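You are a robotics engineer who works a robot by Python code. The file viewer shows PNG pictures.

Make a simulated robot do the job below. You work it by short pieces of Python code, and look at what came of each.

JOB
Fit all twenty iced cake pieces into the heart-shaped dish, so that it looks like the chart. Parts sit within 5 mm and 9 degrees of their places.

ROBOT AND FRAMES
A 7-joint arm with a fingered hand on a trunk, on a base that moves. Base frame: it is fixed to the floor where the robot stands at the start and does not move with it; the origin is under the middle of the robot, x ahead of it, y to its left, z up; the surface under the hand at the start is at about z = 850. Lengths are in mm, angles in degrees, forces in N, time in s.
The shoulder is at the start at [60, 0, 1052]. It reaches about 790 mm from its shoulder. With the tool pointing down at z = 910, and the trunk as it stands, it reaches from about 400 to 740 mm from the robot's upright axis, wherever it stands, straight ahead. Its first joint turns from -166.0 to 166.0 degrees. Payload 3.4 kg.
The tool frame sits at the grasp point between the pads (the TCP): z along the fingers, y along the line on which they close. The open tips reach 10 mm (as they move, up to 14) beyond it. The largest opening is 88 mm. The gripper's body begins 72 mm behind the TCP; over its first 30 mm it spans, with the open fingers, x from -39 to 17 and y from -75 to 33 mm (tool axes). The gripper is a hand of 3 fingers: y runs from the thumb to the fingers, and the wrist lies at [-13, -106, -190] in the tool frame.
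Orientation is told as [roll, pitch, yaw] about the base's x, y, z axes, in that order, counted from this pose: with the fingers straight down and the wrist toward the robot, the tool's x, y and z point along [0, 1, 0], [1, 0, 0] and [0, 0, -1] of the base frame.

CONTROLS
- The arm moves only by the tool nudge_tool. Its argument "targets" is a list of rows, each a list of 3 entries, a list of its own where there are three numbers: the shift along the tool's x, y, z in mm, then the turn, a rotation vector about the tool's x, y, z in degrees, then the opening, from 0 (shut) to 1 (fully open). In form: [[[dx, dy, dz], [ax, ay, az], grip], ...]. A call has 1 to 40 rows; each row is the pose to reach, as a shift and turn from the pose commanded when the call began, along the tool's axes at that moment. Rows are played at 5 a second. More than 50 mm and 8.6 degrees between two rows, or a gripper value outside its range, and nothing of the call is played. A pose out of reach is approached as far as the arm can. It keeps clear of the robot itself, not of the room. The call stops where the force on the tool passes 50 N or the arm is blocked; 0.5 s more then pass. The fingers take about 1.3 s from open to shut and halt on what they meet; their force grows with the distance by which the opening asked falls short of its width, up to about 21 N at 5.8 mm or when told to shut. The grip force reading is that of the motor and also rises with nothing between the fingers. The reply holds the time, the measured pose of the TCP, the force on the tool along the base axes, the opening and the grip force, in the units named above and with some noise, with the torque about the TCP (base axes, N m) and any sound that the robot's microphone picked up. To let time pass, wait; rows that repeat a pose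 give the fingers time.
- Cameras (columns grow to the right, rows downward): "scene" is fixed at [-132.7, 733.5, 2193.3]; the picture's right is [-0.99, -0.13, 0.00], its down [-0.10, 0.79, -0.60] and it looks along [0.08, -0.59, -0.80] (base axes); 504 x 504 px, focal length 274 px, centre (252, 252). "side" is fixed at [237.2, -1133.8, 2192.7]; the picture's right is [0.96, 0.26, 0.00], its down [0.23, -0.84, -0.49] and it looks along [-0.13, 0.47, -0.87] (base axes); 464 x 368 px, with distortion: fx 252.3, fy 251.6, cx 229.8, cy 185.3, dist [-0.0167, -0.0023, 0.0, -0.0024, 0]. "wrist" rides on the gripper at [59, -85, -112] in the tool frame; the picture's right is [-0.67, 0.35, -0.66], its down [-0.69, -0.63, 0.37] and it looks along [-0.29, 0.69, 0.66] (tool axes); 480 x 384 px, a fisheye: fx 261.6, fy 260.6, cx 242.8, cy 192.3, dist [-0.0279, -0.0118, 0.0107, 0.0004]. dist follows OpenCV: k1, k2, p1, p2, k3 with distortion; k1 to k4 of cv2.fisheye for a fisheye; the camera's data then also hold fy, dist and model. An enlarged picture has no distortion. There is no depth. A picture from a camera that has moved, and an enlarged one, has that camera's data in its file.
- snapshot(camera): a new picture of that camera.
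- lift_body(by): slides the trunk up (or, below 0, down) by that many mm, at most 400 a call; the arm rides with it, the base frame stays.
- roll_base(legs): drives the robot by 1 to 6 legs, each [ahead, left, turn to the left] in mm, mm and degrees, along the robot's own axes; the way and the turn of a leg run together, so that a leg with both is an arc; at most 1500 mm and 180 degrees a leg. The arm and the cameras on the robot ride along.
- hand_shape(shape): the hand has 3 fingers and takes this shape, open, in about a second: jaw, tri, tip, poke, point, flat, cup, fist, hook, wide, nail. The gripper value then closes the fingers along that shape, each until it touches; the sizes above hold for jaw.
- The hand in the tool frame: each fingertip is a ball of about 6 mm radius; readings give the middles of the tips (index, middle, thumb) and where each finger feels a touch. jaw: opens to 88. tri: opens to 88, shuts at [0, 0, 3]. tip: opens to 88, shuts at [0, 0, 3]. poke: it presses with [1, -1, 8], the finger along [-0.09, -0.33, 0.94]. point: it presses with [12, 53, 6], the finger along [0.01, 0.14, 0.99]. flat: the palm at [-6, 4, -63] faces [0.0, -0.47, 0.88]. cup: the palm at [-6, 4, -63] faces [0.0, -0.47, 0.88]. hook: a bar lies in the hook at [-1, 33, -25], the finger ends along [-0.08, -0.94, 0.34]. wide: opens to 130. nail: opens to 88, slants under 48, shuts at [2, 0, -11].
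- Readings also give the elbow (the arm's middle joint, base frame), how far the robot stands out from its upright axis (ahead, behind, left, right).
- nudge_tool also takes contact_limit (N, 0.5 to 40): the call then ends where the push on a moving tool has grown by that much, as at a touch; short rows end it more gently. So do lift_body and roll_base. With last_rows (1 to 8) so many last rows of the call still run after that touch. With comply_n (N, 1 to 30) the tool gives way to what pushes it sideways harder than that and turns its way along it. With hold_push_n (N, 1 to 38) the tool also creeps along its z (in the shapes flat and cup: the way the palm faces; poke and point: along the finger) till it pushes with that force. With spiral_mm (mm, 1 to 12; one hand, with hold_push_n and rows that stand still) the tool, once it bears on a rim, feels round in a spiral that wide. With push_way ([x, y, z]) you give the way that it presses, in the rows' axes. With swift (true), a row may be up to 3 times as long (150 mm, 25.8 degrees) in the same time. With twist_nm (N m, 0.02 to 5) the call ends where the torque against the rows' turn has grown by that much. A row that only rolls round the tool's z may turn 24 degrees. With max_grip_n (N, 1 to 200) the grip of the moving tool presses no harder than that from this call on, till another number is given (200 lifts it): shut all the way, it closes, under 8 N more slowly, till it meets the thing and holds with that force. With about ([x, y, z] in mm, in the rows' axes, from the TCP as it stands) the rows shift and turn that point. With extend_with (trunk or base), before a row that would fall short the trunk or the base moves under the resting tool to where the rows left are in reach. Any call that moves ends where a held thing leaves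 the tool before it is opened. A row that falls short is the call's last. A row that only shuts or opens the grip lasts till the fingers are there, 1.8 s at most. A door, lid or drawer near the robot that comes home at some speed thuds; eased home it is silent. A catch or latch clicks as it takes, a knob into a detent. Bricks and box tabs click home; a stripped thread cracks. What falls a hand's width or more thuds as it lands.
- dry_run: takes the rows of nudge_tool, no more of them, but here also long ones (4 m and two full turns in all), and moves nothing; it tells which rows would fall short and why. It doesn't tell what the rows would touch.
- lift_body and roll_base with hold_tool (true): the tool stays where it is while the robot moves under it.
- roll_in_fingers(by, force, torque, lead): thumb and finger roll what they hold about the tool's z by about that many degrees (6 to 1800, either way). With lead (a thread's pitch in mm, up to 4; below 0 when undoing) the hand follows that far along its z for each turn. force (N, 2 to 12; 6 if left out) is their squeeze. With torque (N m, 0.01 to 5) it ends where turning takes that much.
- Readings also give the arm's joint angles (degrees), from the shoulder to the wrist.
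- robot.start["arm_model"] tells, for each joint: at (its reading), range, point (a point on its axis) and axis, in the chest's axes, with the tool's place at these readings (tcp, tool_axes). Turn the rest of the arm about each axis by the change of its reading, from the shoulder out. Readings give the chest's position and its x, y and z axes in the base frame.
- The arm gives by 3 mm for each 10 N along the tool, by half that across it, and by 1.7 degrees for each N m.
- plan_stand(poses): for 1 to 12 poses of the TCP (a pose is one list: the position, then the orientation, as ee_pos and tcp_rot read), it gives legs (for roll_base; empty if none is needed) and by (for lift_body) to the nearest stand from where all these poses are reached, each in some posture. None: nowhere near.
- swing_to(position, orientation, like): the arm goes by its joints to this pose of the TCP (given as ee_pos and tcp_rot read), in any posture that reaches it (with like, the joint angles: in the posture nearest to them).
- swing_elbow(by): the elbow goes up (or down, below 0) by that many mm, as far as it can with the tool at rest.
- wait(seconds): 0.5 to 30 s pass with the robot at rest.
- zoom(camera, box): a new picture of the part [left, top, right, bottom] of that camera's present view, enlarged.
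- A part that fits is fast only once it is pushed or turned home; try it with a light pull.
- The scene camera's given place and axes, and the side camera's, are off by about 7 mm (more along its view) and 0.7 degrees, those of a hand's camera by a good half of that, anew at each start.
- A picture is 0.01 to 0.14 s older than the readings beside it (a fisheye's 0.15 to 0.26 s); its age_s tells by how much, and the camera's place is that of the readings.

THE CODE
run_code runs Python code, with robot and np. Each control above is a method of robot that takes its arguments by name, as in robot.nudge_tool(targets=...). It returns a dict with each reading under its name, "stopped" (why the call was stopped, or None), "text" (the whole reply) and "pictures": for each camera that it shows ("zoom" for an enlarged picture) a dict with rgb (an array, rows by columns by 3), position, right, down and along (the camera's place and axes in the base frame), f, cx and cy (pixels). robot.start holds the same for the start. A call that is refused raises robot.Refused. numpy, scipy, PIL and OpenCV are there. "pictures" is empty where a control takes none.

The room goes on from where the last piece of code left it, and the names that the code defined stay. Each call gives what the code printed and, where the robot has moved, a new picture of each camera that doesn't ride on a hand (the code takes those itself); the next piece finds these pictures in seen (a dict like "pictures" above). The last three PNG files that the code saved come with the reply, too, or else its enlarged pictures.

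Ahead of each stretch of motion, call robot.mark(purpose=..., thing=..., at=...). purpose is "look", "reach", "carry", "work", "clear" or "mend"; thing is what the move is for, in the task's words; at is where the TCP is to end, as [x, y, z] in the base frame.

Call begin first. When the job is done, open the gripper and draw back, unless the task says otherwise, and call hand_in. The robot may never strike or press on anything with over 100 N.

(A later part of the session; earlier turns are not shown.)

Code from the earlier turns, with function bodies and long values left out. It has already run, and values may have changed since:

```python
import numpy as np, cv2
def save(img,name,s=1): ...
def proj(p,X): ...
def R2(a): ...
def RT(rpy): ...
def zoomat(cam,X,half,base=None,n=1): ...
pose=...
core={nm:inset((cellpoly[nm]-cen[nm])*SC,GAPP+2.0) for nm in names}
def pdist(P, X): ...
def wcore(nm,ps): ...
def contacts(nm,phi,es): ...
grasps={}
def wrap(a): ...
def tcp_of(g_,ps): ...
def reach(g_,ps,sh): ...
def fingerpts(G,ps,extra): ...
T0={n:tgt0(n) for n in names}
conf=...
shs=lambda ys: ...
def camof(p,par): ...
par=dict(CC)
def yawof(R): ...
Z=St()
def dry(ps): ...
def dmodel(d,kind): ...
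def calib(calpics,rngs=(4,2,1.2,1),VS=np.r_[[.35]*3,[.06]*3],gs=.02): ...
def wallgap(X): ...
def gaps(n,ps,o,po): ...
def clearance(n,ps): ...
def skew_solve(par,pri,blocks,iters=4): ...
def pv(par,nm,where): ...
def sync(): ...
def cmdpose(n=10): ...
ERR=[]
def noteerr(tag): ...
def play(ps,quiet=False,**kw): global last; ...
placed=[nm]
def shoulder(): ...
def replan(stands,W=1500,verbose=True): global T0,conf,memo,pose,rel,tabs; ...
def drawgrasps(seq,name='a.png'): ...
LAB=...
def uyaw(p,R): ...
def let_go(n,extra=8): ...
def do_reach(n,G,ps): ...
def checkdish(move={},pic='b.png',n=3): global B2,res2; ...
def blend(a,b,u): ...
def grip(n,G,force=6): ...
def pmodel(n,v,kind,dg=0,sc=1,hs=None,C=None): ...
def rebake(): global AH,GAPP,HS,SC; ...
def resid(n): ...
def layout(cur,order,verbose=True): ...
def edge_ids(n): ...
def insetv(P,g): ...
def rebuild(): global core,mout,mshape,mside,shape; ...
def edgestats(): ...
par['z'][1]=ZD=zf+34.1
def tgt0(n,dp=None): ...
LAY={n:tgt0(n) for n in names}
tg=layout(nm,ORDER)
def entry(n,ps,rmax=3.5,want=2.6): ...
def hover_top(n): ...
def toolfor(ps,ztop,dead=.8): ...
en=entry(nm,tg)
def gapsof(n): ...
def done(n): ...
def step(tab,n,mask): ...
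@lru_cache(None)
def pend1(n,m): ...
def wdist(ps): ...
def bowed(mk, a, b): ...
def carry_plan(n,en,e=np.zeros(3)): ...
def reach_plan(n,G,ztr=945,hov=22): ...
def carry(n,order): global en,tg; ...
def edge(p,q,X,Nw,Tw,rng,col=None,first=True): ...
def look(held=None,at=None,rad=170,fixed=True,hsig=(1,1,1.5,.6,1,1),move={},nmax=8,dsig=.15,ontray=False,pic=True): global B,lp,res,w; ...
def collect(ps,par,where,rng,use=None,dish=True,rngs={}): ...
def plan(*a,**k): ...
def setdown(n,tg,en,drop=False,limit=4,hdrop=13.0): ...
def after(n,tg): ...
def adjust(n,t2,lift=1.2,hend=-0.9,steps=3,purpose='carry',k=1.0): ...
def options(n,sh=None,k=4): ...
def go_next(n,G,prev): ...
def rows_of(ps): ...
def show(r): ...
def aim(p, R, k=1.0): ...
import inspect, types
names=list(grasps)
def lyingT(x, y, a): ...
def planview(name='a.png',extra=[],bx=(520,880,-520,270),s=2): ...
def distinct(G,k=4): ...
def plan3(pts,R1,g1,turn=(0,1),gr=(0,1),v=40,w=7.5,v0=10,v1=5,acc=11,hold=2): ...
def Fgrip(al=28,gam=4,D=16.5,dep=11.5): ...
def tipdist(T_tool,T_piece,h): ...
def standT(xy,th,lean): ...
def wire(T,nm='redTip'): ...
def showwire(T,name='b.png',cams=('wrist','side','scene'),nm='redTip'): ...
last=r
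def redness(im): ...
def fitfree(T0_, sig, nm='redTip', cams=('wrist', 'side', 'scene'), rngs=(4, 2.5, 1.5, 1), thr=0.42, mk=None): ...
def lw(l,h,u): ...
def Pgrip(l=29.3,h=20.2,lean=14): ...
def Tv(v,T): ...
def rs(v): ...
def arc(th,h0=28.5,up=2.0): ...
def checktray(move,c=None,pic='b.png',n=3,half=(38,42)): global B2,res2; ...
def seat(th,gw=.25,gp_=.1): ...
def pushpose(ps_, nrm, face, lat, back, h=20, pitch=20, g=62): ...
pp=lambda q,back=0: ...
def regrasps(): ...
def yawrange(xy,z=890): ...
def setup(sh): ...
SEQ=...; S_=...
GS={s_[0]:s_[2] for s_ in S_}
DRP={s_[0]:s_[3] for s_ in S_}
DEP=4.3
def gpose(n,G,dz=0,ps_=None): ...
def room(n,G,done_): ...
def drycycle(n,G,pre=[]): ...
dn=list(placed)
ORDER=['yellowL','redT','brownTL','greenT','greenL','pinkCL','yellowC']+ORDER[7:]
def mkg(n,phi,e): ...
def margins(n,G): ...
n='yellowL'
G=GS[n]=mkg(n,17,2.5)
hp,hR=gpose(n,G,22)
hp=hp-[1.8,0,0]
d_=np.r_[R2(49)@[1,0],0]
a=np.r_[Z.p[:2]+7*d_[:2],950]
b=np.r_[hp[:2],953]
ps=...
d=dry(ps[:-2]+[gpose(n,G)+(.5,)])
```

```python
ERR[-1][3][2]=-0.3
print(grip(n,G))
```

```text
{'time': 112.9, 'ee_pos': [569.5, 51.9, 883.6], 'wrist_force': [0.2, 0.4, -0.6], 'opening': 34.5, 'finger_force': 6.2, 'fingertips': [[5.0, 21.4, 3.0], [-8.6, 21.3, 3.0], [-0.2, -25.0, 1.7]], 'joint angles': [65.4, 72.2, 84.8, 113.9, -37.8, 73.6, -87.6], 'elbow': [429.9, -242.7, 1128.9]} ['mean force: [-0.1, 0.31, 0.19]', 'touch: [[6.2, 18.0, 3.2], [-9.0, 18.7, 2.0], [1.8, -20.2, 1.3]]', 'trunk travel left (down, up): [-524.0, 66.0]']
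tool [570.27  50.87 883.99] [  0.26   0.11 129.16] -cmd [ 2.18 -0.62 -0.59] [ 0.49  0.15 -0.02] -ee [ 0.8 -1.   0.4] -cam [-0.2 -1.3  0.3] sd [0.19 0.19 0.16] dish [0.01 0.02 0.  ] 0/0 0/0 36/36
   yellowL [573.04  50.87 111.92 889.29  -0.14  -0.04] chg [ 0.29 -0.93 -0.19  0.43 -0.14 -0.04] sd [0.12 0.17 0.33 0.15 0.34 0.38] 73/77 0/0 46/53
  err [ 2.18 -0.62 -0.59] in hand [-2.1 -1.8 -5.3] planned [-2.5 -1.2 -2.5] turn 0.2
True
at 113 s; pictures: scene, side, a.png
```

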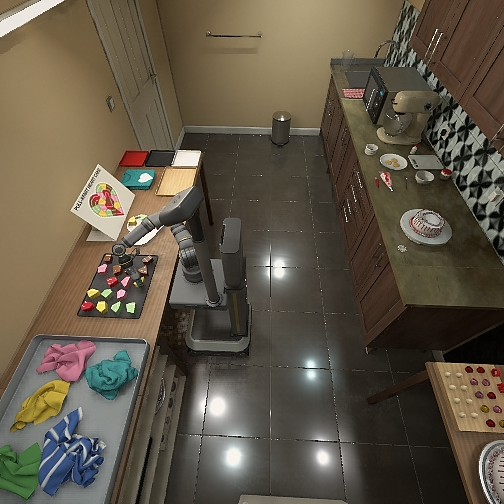

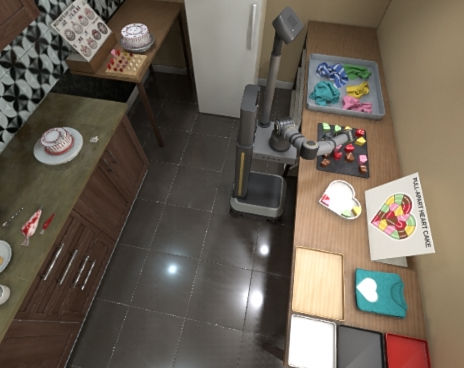

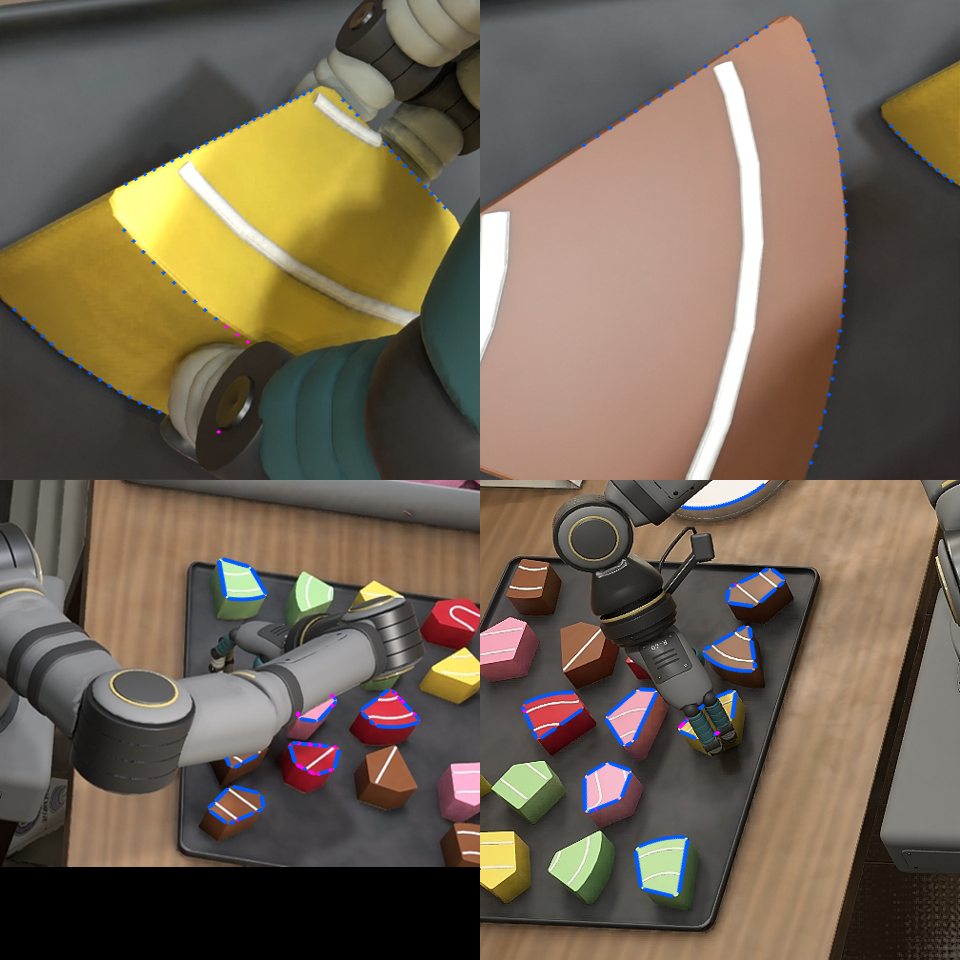

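```python
print(carry(n,ORDER))
```

```text
target yellowL [ 653.38 -249.91  -67.08] off nominal [-0.87  0.13 -0.29] {'wall': 0.1} max off 0.9
  least gap at insertion: {'yellowL': 0.1, 'redT': 0.4, 'brownTL': 0.2, 'greenT': 0.2, 'greenL': 0.6, 'pinkCL': 0.5, 'yellowC': 0.5, 'greenLL': 0.4, 'brownLL': 0.2, 'brownR': 0.5, 'redC': 1.0, 'pinkR': 0.1, 'brownC': 0.6, 'pinkT': 0.7, 'redU': 1.0, 'yellowLR': 0.8}
  entry [ 1.94 -1.94  0.  ] clearance 2.63
{'time': 118.6, 'ee_pos': [656.6, -250.4, 907.3], 'wrist_force': [0.0, -0.1, -0.1], 'opening': 33.6, 'finger_force': 5.9, 'fingertips': [[5.0, 21.4, 3.0], [-9.4, 22.0, 4.7], [-0.2, -25.0, 1.7]], 'joint angles': [64.8, 16.7, 38.1, 122.5, -72.2, 25.2, 86.1], 'elbow': [343.7, -118.7, 1291.0]} ['mean force: [-0.05, 0.07, -1.25]', 'touch: [[4.8, 17.6, 3.1], [-9.1, 18.4, 4.2], [0.8, -20.0, 2.4]]', 'trunk travel left (down, up): [-524.0, 66.0]']
tool [ 657.55 -251.8   907.28] [  0.09   0.02 -49.76] -cmd [ 0.25 -0.36  0.21] [0.09 0.02 0.08] -ee [ 1.  -1.4 -0. ] -cam [-0.  -1.5  0.6] sd [0.23 0.21 0.15] dish [-0.01 -0.1   0.02] 227/229 245/246 215/219
  held yellowL [ 654.49 -251.89  -68.12  912.1     1.18   -0.81] slip [-0.3  -0.06 -1.12 -0.49  1.22 -0.92] sd [0.08 0.14 0.28 0.18 0.36 0.42] 122/122 65/79 34/71
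  off entry [-0.84 -0.03] -1.04 height 21.2
True
at 119 s; pictures: scene, side, a.png
```

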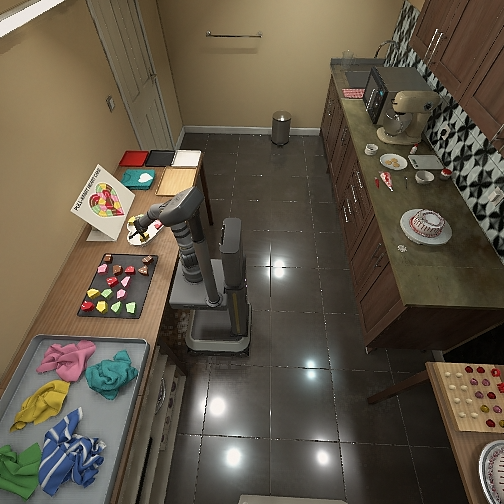

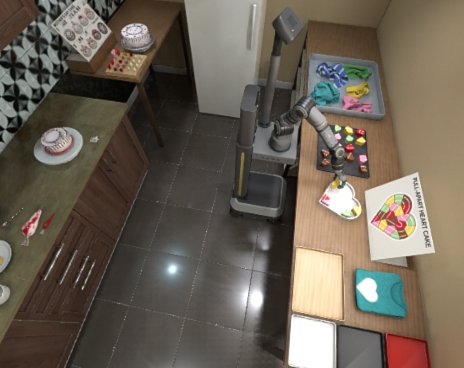

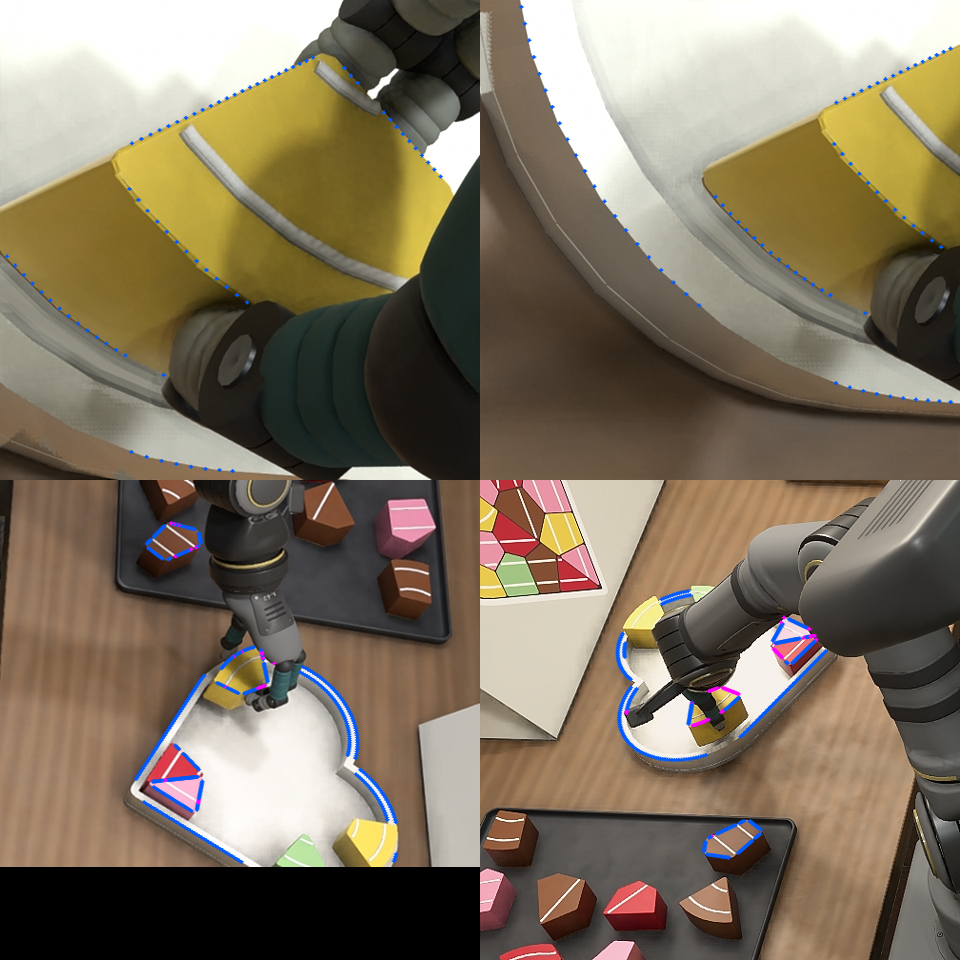

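```python
r=setdown(n,tg,en)
```

```text
{'time': 121.2, 'ee_pos': [655.6, -250.1, 885.2], 'wrist_force': [0.5, 1.0, 0.7], 'opening': 33.4, 'finger_force': 5.7, 'fingertips': [[5.2, 22.2, 2.7], [-10.2, 22.0, 3.4], [-0.2, -25.0, 1.7]], 'joint angles': [63.7, 20.1, 37.1, 123.7, -83.1, 25.3, 95.1], 'elbow': [352.9, -128.4, 1286.0]} ['mean force: [0.51, 0.09, 0.73]', 'touch: [[6.7, 18.5, 3.2], [-9.5, 17.7, 3.4], [0.8, -19.8, 1.8]]', 'trunk travel left (down, up): [-524.0, 66.0]']
tool [ 656.23 -250.3   885.18] [ -0.72  -0.19 -48.64] -cmd [ 0.64 -0.71  0.34] [-0.16 -0.02  0.13] -ee [ 0.6 -0.2 -0. ] -cam [ 0.8 -0.8  0.3] sd [0.21 0.2  0.15] dish [-0.   -0.02 -0.  ] 216/217 241/241 215/215
  held yellowL [ 653.31 -249.97  -66.48  890.72    0.36   -0.14] slip [ 0.1   0.42  0.52  0.69 -0.13  0.17] sd [0.1  0.15 0.39 0.19 0.42 0.54] 49/49 59/77 60/70
  off target [-0.07 -0.06] 0.6 height -0.14 gaps {'wall': 0.07}
at 121 s; pictures: scene, side, a.png
```

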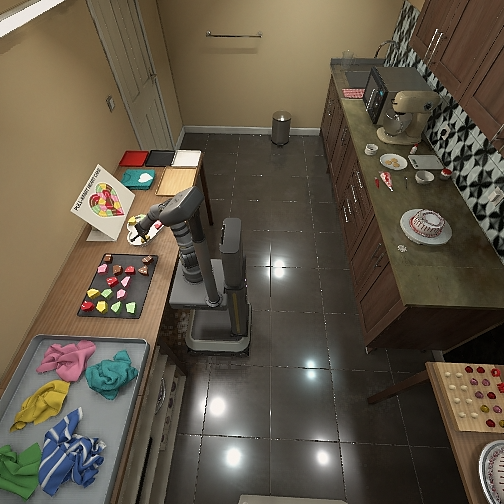

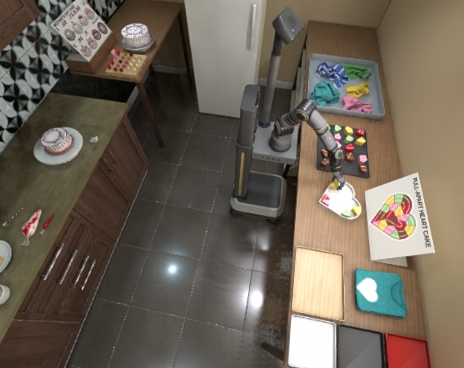

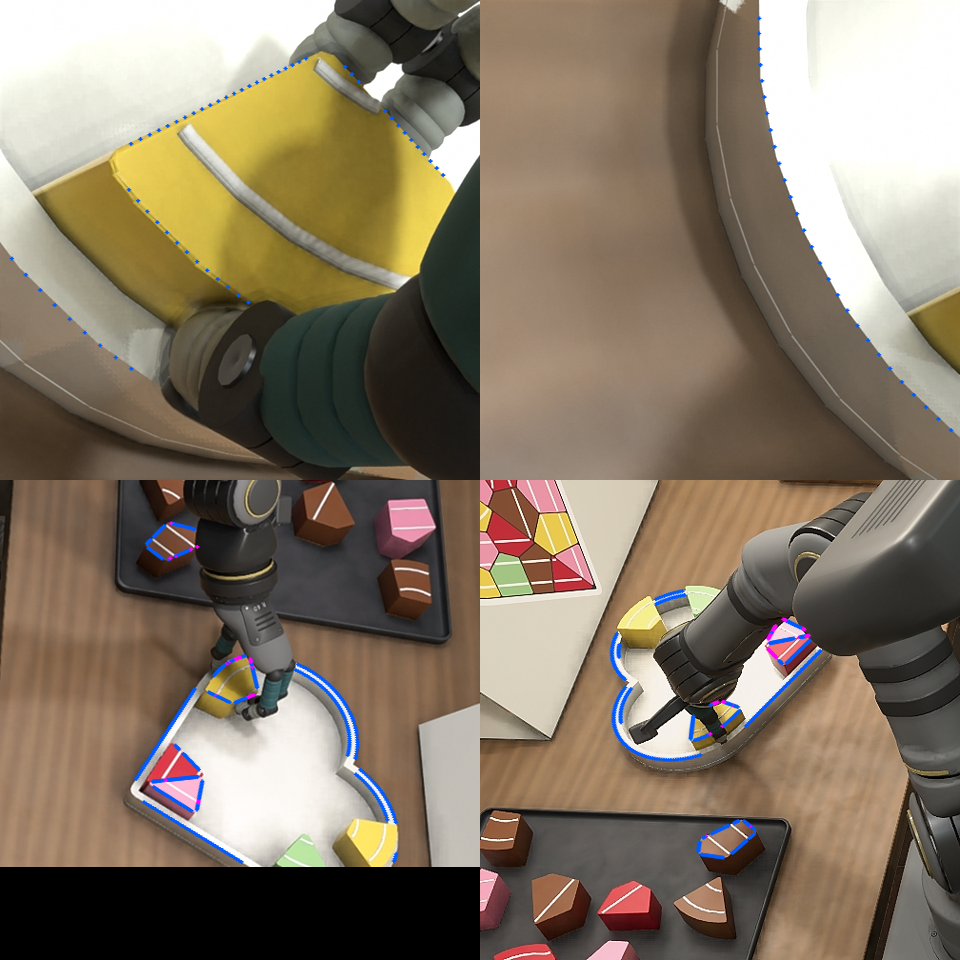

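```python
done(n);prev=n;n='redT'
for phi in (356,358,0):
    for e in (-3,-2,-1): G=mkg(n,phi,e);print(G.round(1),margins(n,G))
G=GS[n];print(G.round(1),drycycle(n,G))
print(go_next(n,G,prev))
```

```text
[  0.  356.   -3.    2.7  48.3  -1.    4.    4.    0.7] [[-12.0, 4.5], [-0.5, 12.0], [-12.0, 12.0]]
[  0.  356.   -2.    2.7  48.2  -1.    4.    4.    0.7] [[-12.0, 3.5], [-1.5, 12.0], [-12.0, 12.0]]
[  0.  356.   -1.    2.7  48.1  -1.    4.    4.    0.7] [[-12.0, 2.5], [-2.5, 12.0], [-12.0, 12.0]]
[  0.  358.   -3.    2.5  48.2  -0.5   2.    2.    2.7] [[-12.0, 3.5], [-2.0, 12.0], [-12.0, 12.0]]
[  0.  358.   -2.    2.5  48.1  -0.5   2.    2.    2.7] [[-12.0, 2.5], [-3.0, 12.0], [-12.0, 12.0]]
[  0.  358.   -1.    2.5  48.   -0.5   2.    2.    2.7] [[-12.0, 1.5], [-4.0, 12.0], [-12.0, 12.0]]
[ 0.   0.  -3.   2.4 48.2  0.  -0.  -0.   4.7] [[-12.0, 2.0], [-3.0, 12.0], [-12.0, 12.0]]
[ 0.   0.  -2.   2.4 48.1  0.  -0.  -0.   4.7] [[-12.0, 1.0], [-4.0, 12.0], [-12.0, 12.0]]
[ 0.   0.  -1.   2.4 48.   0.   0.2 -0.   4.7] [[-12.0, 0.0], [-5.0, 12.0], [-12.0, 12.0]]
[  8.4 358.   -2.    2.5  48.1  -0.5   2.    2.    2.7] every row is in reach
{'time': 126.4, 'ee_pos': [722.4, 61.3, 905.3], 'wrist_force': [-0.7, -0.3, 0.6], 'opening': 58.4, 'finger_force': 0.1, 'fingertips': [[5.3, 34.6, 3.5], [-8.9, 35.4, 3.0], [0.8, -34.6, 2.8]], 'joint angles': [-7.5, 59.2, 16.8, 49.5, -27.3, 107.9, 160.5], 'elbow': [507.0, 20.4, 1155.0]} ['mean force: [0.23, 0.01, -0.02]', 'trunk travel left (down, up): [-524.0, 66.0]']
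tool [724.74  61.94 904.67] [   0.15   -0.05 -134.96] -cmd [ 1.92 -0.19 -1.89] [ 0.15 -0.05  0.26] -ee [ 2.3  0.6 -0.6] -cam [ 0.3 -0.7 -0.6] sd [0.13 0.12 0.09] dish [ 0.02  0.08 -0.  ] 104/104 0/0 20/22
   redT [728.35  63.25 226.52] chg [-0.11  0.12 -0.26] sd [0.09 0.08 0.27] 123/129 40/47 73/74
dish [-0.03 -0.02 -0.01]
   yellowL [ 653.43 -249.76  -66.53] chg [ 0.12  0.21 -0.05] sd [0.15 0.17 0.54] 154 76% clear 0.01 off [-0.8  0.3  0.2]
{'wall': 0.01}
True
at 126 s; pictures: scene, side, a.png, b.png
```

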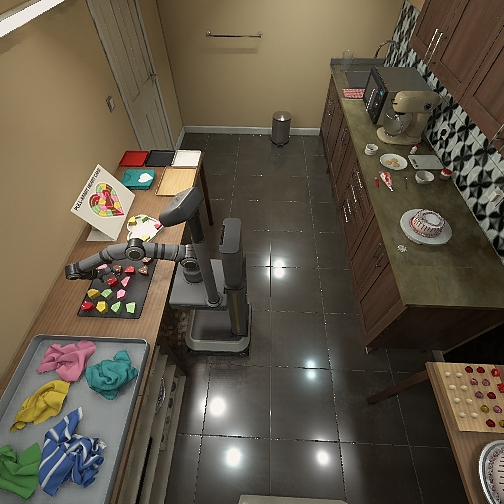

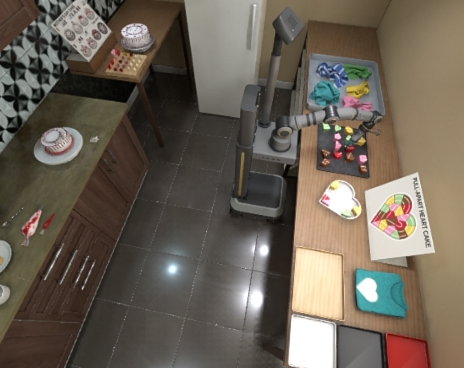

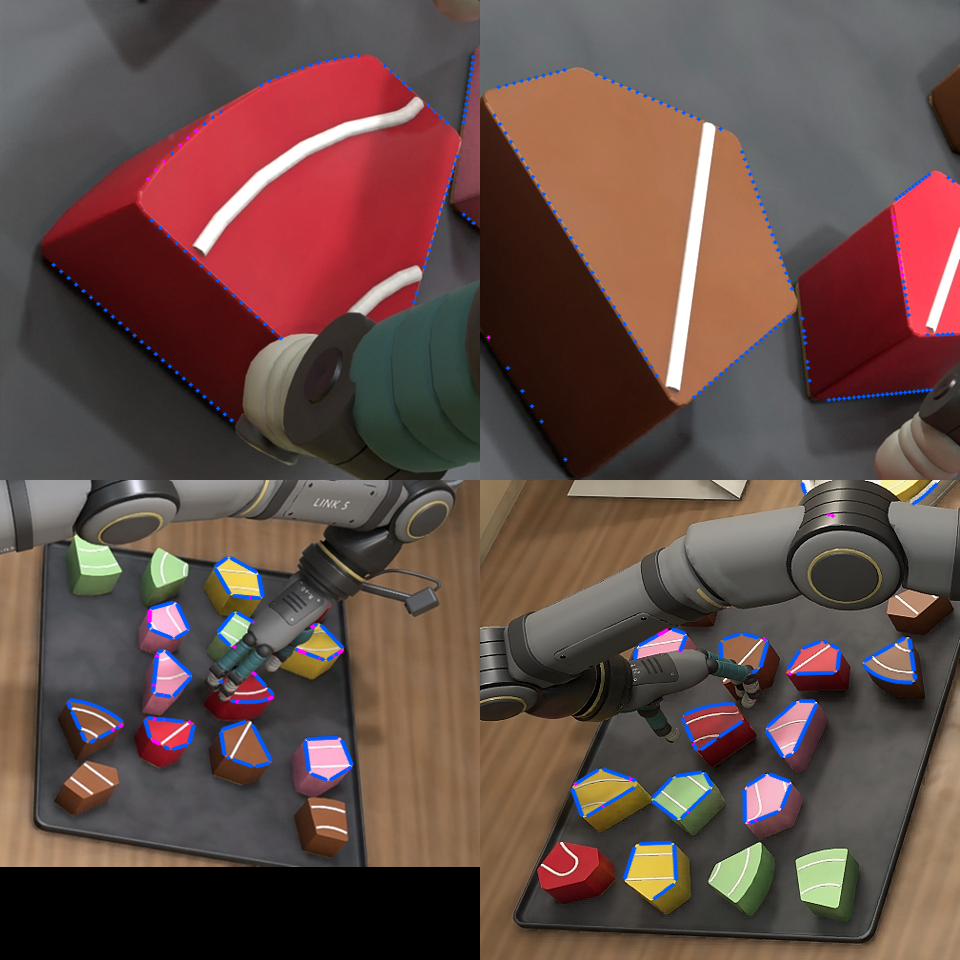

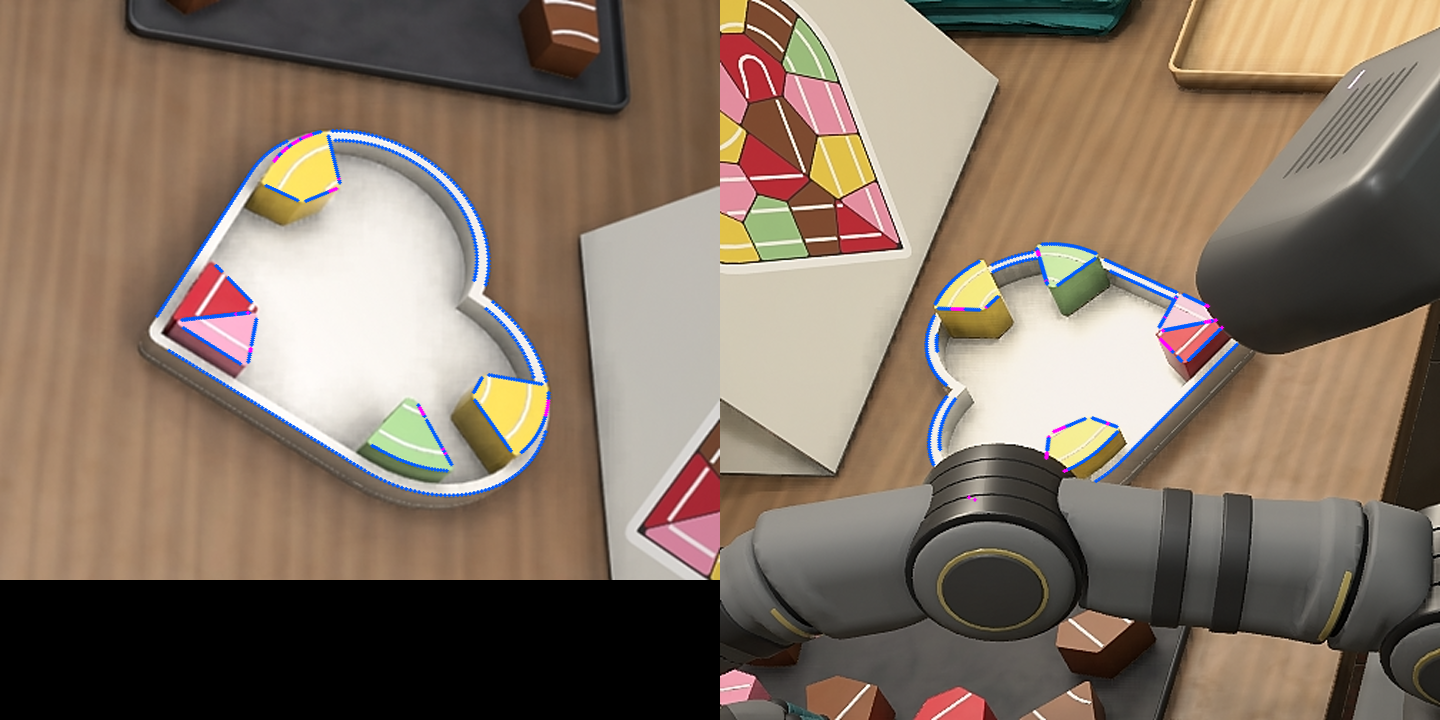

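```python
def touches(): 
    l=[l for l in last['text'].split('\n') if l.startswith('touch')];return l[0].count('[')-1 if l else 0
def pick_carry(n,G,force=6):
    if not grip(n,G,force): return False
    ih=Z.inhand[:3,3];ok=touches()==3 and abs(ih[0]+G[2])<1.8 and abs(ih[1]+G[3])<2.5 and abs(last['opening']+3.7-G[4])<2.5 and -7<ih[2]<-1.5 and abs(wrap(yawof(Z.tR)-par[n][2]-G[1]))<4
    if not ok: print('CHECK GRIP');return False
    return carry(n,ORDER)
ERR[-1][3][2]-=.6
print(pick_carry(n,G))
```

```text
{'time': 129.7, 'ee_pos': [721.9, 62.6, 886.4], 'wrist_force': [-0.2, 0.7, -0.9], 'opening': 43.1, 'finger_force': 6.6, 'fingertips': [[4.8, 25.6, 2.7], [-8.6, 26.7, 3.3], [-0.7, -29.5, 1.7]], 'joint angles': [-9.1, 60.8, 13.0, 50.0, -24.5, 105.2, 160.5], 'elbow': [508.4, 26.9, 1150.4]} ['mean force: [-0.12, -0.15, -0.1]', 'touch: [[4.3, 22.8, 3.1], [-9.6, 22.9, 2.4], [-0.3, -25.3, 1.6]]', 'trunk travel left (down, up): [-524.0, 66.0]']
tool [724.55  62.67 884.81] [   0.13   -0.05 -135.48] -cmd [ 1.89  0.29 -1.08] [ 0.22 -0.08  0.16] -ee [ 2.7  0.1 -1.6] -cam [ 0.1 -0.2 -0.6] sd [0.14 0.14 0.09] dish [ 0.06 -0.02 -0.02] 0/0 0/0 30/35
   redT [728.84  63.37 225.92 888.91  -0.05  -0.45] chg [ 0.49  0.12 -0.6   0.05 -0.05 -0.45] sd [0.11 0.1  0.3  0.11 0.29 0.25] 115/122 37/52 67/75
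  err [ 1.89  0.29 -1.08] in hand [ 2.5 -3.5 -4.1] planned [ 2.  -2.5 -2.5] turn 0.6
target redT [ 747.49 -282.05  -66.98] off nominal [ 0.06  0.68 -0.18] {'wall': 0.43} max off 0.9
  least gap at insertion: {'redT': 0.4, 'brownTL': 0.2, 'greenT': 0.2, 'greenL': 0.6, 'pinkCL': 0.5, 'yellowC': 0.5, 'greenLL': 0.4, 'brownLL': 0.2, 'brownR': 0.5, 'redC': 1.1, 'pinkR': 0.1, 'brownC': 0.7, 'pinkT': 0.7, 'redU': 1.0, 'yellowLR': 0.8}
  entry [-2.17 -0.58  0.  ] clearance 2.67
{'time': 133.3, 'ee_pos': [744.0, -287.8, 909.4], 'wrist_force': [-0.1, -0.2, -0.2], 'opening': 42.9, 'finger_force': 6.2, 'fingertips': [[4.8, 25.6, 2.7], [-8.6, 26.7, 3.3], [-0.7, -29.5, 1.7]], 'joint angles': [29.6, 33.2, 5.8, 92.2, -51.3, 39.3, 84.3], 'elbow': [433.2, -112.2, 1251.1]} ['mean force: [-0.11, -0.26, -0.57]', 'touch: [[5.6, 22.1, 3.1], [-9.3, 21.7, 3.7], [-0.5, -26.3, 2.1]]', 'trunk travel left (down, up): [-524.0, 66.0]']
tool [ 744.62 -288.43  909.39] [  0.17  -0.21 -68.31] -cmd [ 1.11 -1.95  1.09] [ 0.17 -0.21  0.06] -ee [ 0.6 -0.6 -0. ] -cam [ 0.9 -0.8  0.1] sd [0.19 0.21 0.13] dish [-0.08 -0.02  0.01] 180/180 286/289 110/112
  held redT [ 745.51 -283.86  -66.35  913.31    0.12    1.46] slip [-0.12  0.34  0.56 -0.17 -0.14  1.77] sd [0.08 0.13 0.3  0.17 0.27 0.53] 106/108 37/63 50/58
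  off entry [ 0.2  -1.23] 0.62 height 22.4
True
at 133 s; pictures: scene, side, a.png
```

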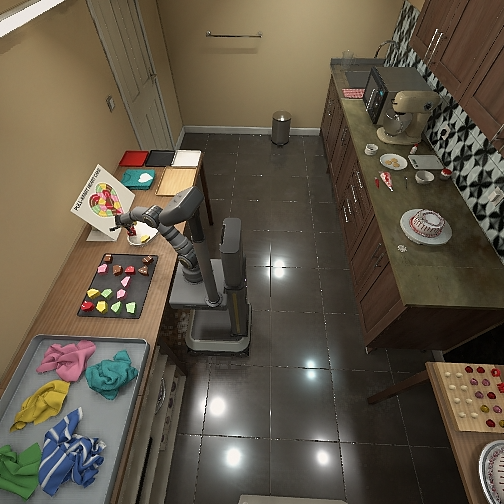

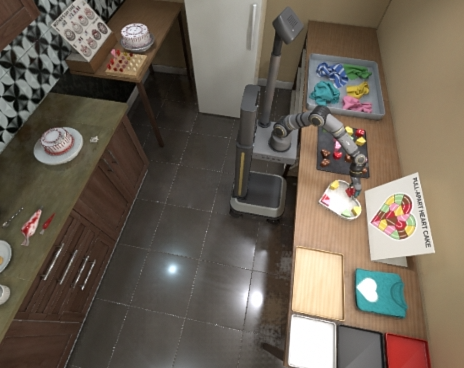

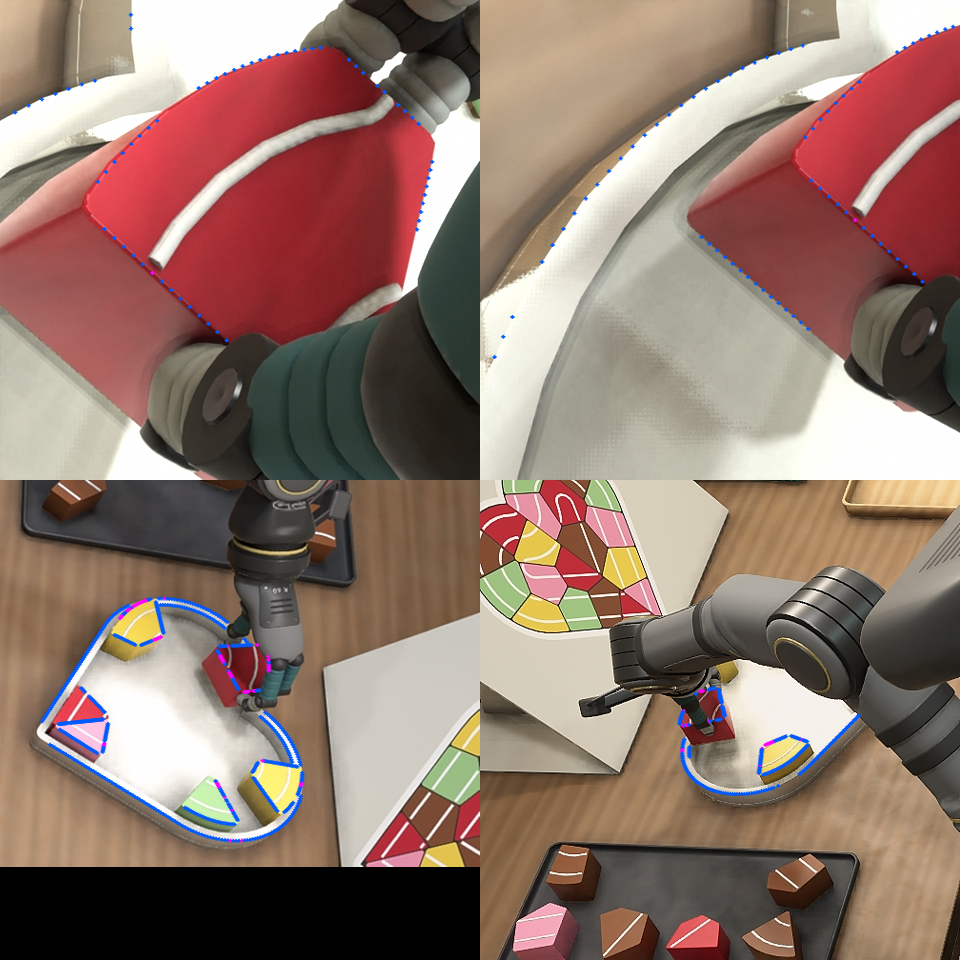

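```python
r=setdown(n,tg,en)
```

```text
{'time': 135.8, 'ee_pos': [744.7, -287.1, 886.6], 'wrist_force': [-1.2, -0.7, 2.3], 'opening': 42.5, 'finger_force': 5.6, 'fingertips': [[4.8, 25.6, 2.7], [-8.6, 26.7, 3.3], [-0.3, -30.4, 2.2]], 'joint angles': [27.8, 35.8, 3.8, 92.9, -53.7, 36.7, 88.8], 'elbow': [441.9, -108.2, 1242.5]} ['mean force: [-0.93, -0.68, 2.54]', 'touch: [[4.5, 22.3, 2.7], [-8.9, 23.3, 3.4], [-1.1, -25.4, 2.3]]', 'trunk travel left (down, up): [-524.0, 66.0]']
tool [ 745.9  -286.93  886.58] [  0.67  -0.42 -68.79] -cmd [ 0.66 -1.48  1.34] [ 0.02 -0.03  0.19] -ee [ 1.2  0.2 -0. ] -cam [ 0.7 -0.5  0.1] sd [0.16 0.21 0.13] dish [-0.03 -0.01  0.01] 171/171 283/285 96/100
  held redT [ 746.07 -282.64  -66.17  890.83    0.49    0.66] slip [-0.72 -0.28  0.66  0.33  0.37 -0.25] sd [0.09 0.13 0.29 0.17 0.26 0.54] 117/118 42/57 48/58
  off target [-1.41 -0.59] 0.81 height -0.04 gaps {'wall': 2.06}
at 136 s; pictures: scene, side, a.png
```

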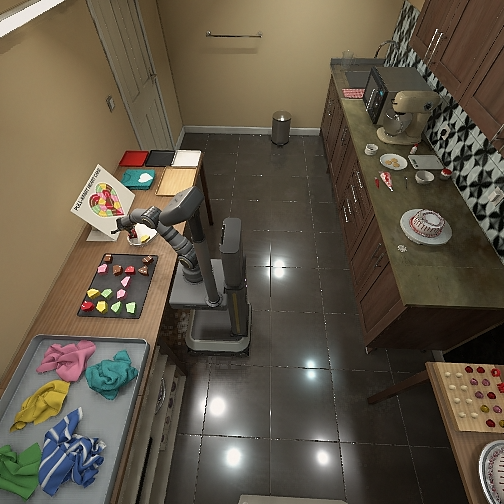

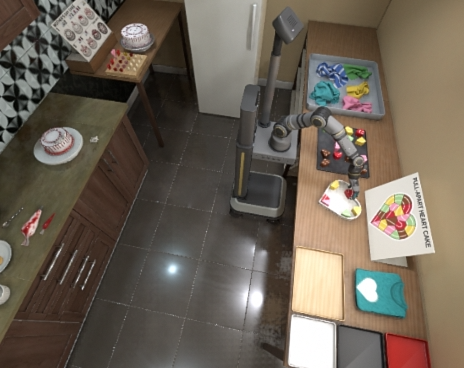

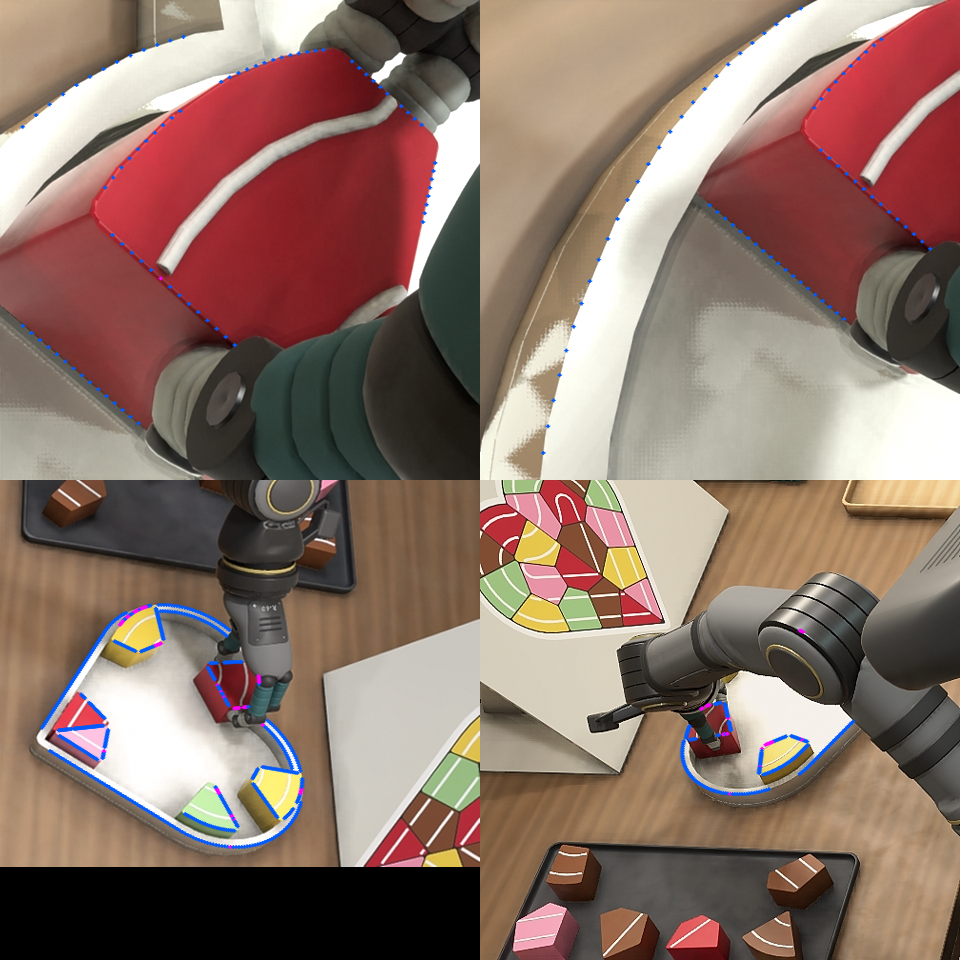

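```python
Xn=np.r_[wcore(n,par[n][:3]).mean(0)+[14,-12],875]
zi=zoomat('wrist',Xn,40,base=Z.w,n=2);zi['view']=Z.view;zs=zoomat('side',Xn,9,n=4)
ims=[]
for z in (zi,zs):
    q=camof(z,par);im=cv2.resize(np.ascontiguousarray(z['rgb']),None,fx=1.7,fy=1.7,interpolation=cv2.INTER_CUBIC)
    for X in (dmodel(par['dish'],0)[0],dmodel(par['dish'],1)[0]):
        for u,v in proj(q,X)*1.7:
            if 0<u<900 and 0<v<900: cv2.circle(im,(int(u),int(v)),1,(0,0,255),-1)
    ims.append(np.pad(im,((0,820-im.shape[0]),(0,0),(0,0))))
save(np.hstack(ims),'a.png');print((wallgap(wcore(n,par[n][:3]))-2).round(1))
```

```text
[ 46.2 121.5   2.1   2.1   2.1   2.1   2.1   2.1   2.1   2.1   2.1   2.1   2.1   2.1   2.1   2.1   2.1   2.1]
at 136 s; pictures: a.png
```

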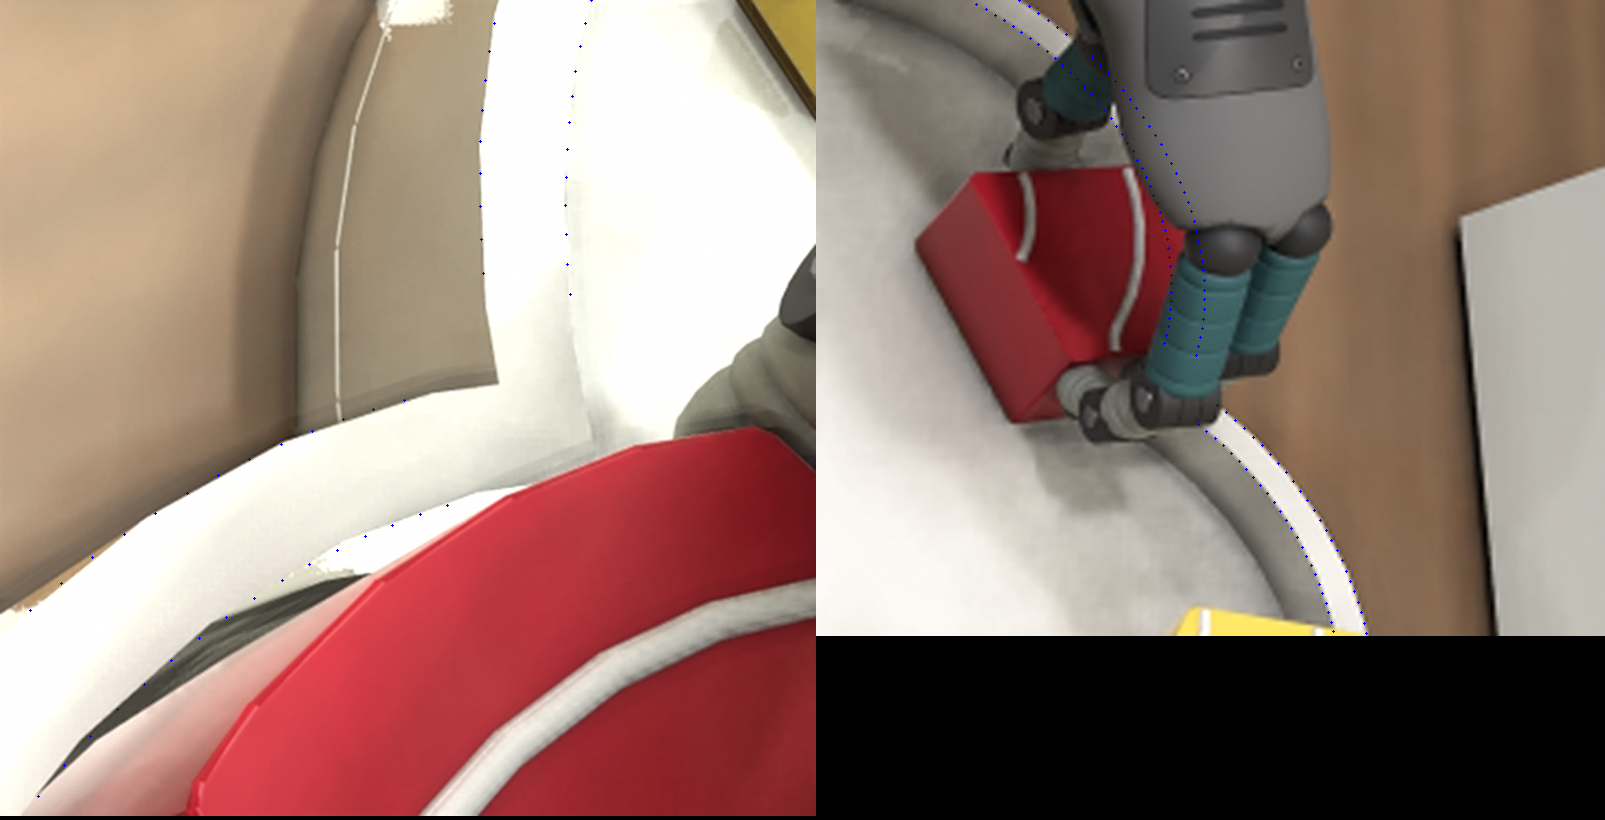

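```python
r=adjust(n,tg+[.2,.05,0],lift=1.6,hend=0.1,steps=3)
```

```text
{'time': 137.2, 'ee_pos': [746.4, -285.7, 886.2], 'wrist_force': [-2.1, -0.9, 1.5], 'opening': 42.4, 'finger_force': 6.1, 'fingertips': [[3.9, 25.3, 2.6], [-8.6, 26.7, 3.3], [0.0, -29.7, 1.8]], 'joint angles': [28.9, 36.2, 5.7, 92.0, -54.7, 38.3, 90.0], 'elbow': [440.3, -112.6, 1238.9]} ['mean force: [-1.38, -0.77, 0.61]', 'touch: [[4.3, 22.3, 3.1], [-8.8, 21.6, 2.6], [-0.1, -25.7, 2.7]]', 'trunk travel left (down, up): [-524.0, 66.0]']
tool [ 747.43 -286.61  886.57] [  0.69  -0.44 -69.72] -cmd [ 0.63 -1.81  1.2 ] [ 0.04 -0.03 -0.01] -ee [ 1.  -0.9  0.4] -cam [-0.7 -0.7 -0.1] sd [0.16 0.2  0.13] dish [ 0.    0.02 -0.  ] 169/172 281/284 95/98
  held redT [ 747.89 -282.28  -68.08  891.09    0.54    0.66] slip [ 0.22  0.05 -0.98  0.26  0.05  0.03] sd [0.07 0.14 0.29 0.17 0.26 0.54] 118/122 39/56 51/57
  off target [ 0.2  -0.28] -1.1 height 0.22 gaps {'wall': -0.38}
at 137 s; pictures: scene, side, a.png
```

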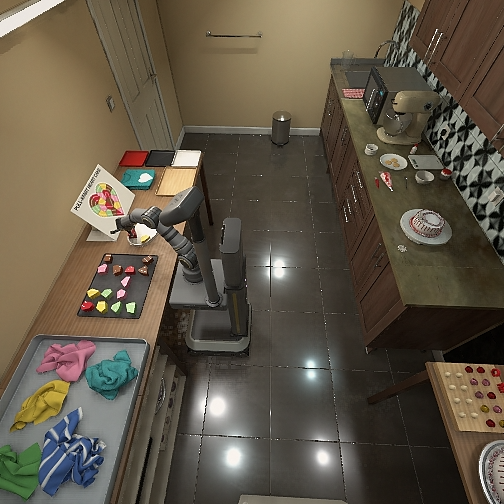

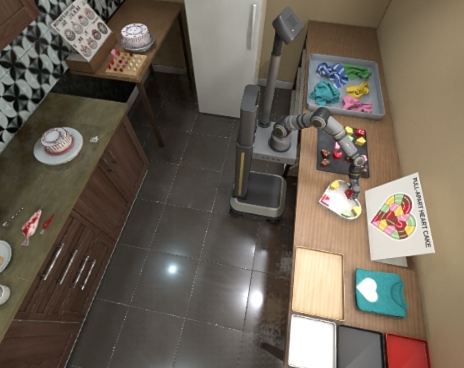

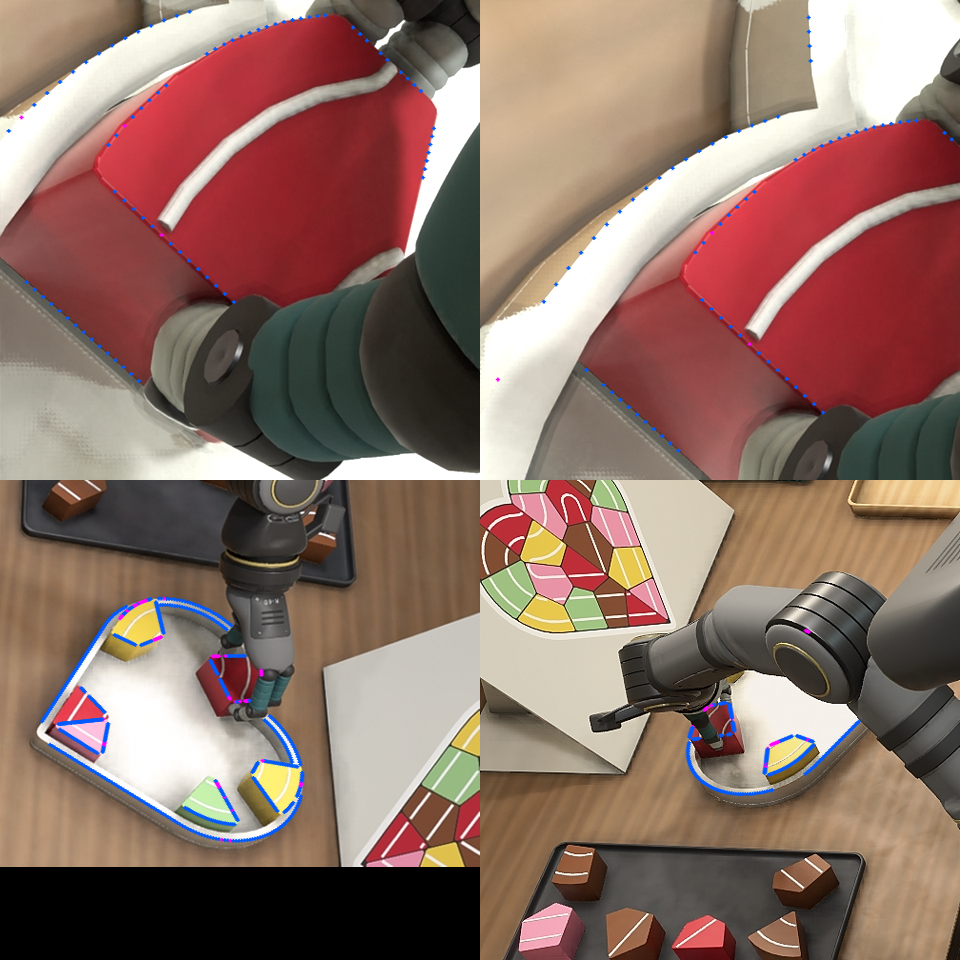

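```python
done(n);prev=n;n='brownTL'
def setdown(n,tg,en,drop=False,limit=4,hdrop=None):
    if hdrop is None: hdrop=-Z.inhand[2,3]+3+6+1.6
    h0=par[n][3]-ZD;now=par[n][:3].copy();now[2]=tg[2]+wrap(now[2]-tg[2]);hend=hdrop if drop else -0.7
    top=(34+1.5) if hover_top(n)>ZD+30 else 18.   # height at which the foot enters
    seq=[(now+.75*(en-now),h0-.25*(h0-top)),(en,h0-.65*(h0-top)),(en,top-1.5)]
    h=top-1.5;slide=np.linalg.norm((en-tg)[:2])>.3;hs=hend+(6 if slide else 1.5)
    k=max(1,int(np.ceil((h-hs)/5)))
    seq+=[(en,h+(hs-h)*(i+1)/k) for i in range(k)]
    if slide: seq+=[(en+.6*(tg-en),hend+4.2),(tg,hend+3),(tg,hend+1.4)]
    seq+=[(tg,hend)]*3
    ps=[aim(*toolfor(a,ZD+b))+(0.0,) for a,b in seq]
    robot.mark(purpose='carry',thing=LAB[n],at=ps[-1][0].round().tolist())
    r=play(ps,contact_limit=limit)
    after(n,tg);return r
for phi in (96,100,104,108):
    es=np.arange(-13,-2,.1);a=contacts(n,phi,es)[2,1];e=es[np.argmin(abs(a))];G=mkg(n,phi,e);print(G.round(1),margins(n,G),contacts(n,phi,e+np.array([-3,-2,-1,1,2,3.]))[2,1].round(0))
print(core[n][[0,1,2,-2,-1]].round(1),len(core[n]))
```

```text
[  0.   96.  -13.   -3.9  49.6  -0.    6.4  -4.6   1.7] [[-12.0, 12.0], [-1.5, 12.0], [0.0, 0.0]] [-20. -13.  -6.   9.  16.  23.]
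[  0.  100.  -11.3  -4.8  49.5   0.3   4.8  -5.8   0.1] [[-12.0, 12.0], [-5.0, 12.0], [0.0, 0.0]] [-21. -14.  -7.   8.  15.  22.]
[  0.  104.   -9.4  -5.5  49.4   0.6   3.6  -7.   -0.3] [[-12.0, 12.0], [-8.5, 12.0], [0.0, 0.0]] [-21. -15.  -7.   7.  15.  22.]
[  0.  108.   -7.4  -6.1  49.5   0.9   2.6  -8.2  -0.2] [[-12.0, 12.0], [-12.0, 12.0], [0.0, 0.0]] [-20. -14.  -7.   7.  14.  22.]
[[ 16.  -25.2]
 [ 16.7 -24.7]
 [ 20.5  21.1]
 [-30.   -1.1]
 [-31.9  -3.3]] 22
at 137 s; pictures: none, as the robot has not moved
```

```python
G=GS[n]=mkg(n,104,-9.4);print(room(n,G,placed),drycycle(n,G))
print(go_next(n,G,prev))
```

```text
({}, {'redT': 3.2}) every row is in reach
{'time': 144.0, 'ee_pos': [582.9, -33.0, 906.0], 'wrist_force': [0.0, 0.2, -0.7], 'opening': 57.2, 'finger_force': 0.0, 'fingertips': [[4.8, 34.5, 2.8], [-8.9, 34.7, 4.0], [-0.3, -36.2, 2.6]], 'joint angles': [101.8, 40.9, 86.9, 133.2, -7.9, 35.9, -72.9], 'elbow': [286.1, -217.3, 1246.9]} ['mean force: [0.0, 0.05, 0.08]', 'trunk travel left (down, up): [-524.0, 66.0]']
tool [584.34 -32.39 906.06] [-0.01 -0.01 64.65] -cmd [ 1.2 -0.5 -0.5] [-0.01 -0.01 -0.13] -ee [1.4 0.6 0.1] -cam [-0.9 -1.1 -0.5] sd [0.21 0.26 0.23] dish [ 0.08 -0.01 -0.01] 0/0 38/40 103/104
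   brownTL [578.29 -23.62 320.78] chg [-0.11  0.09  0.  ] sd [0.11 0.11 0.2 ] 161/162 51/58 84/84
dish [-0.01  0.09 -0.01]
   redT [ 747.78 -282.06  -68.34] chg [-0.11  0.23 -0.26] sd [0.14 0.17 0.48] 153 85% clear -0.31 off [ 0.4  0.6 -1.5]
{'wall': -0.31}
True
at 144 s; pictures: scene, side, a.png, b.png
```

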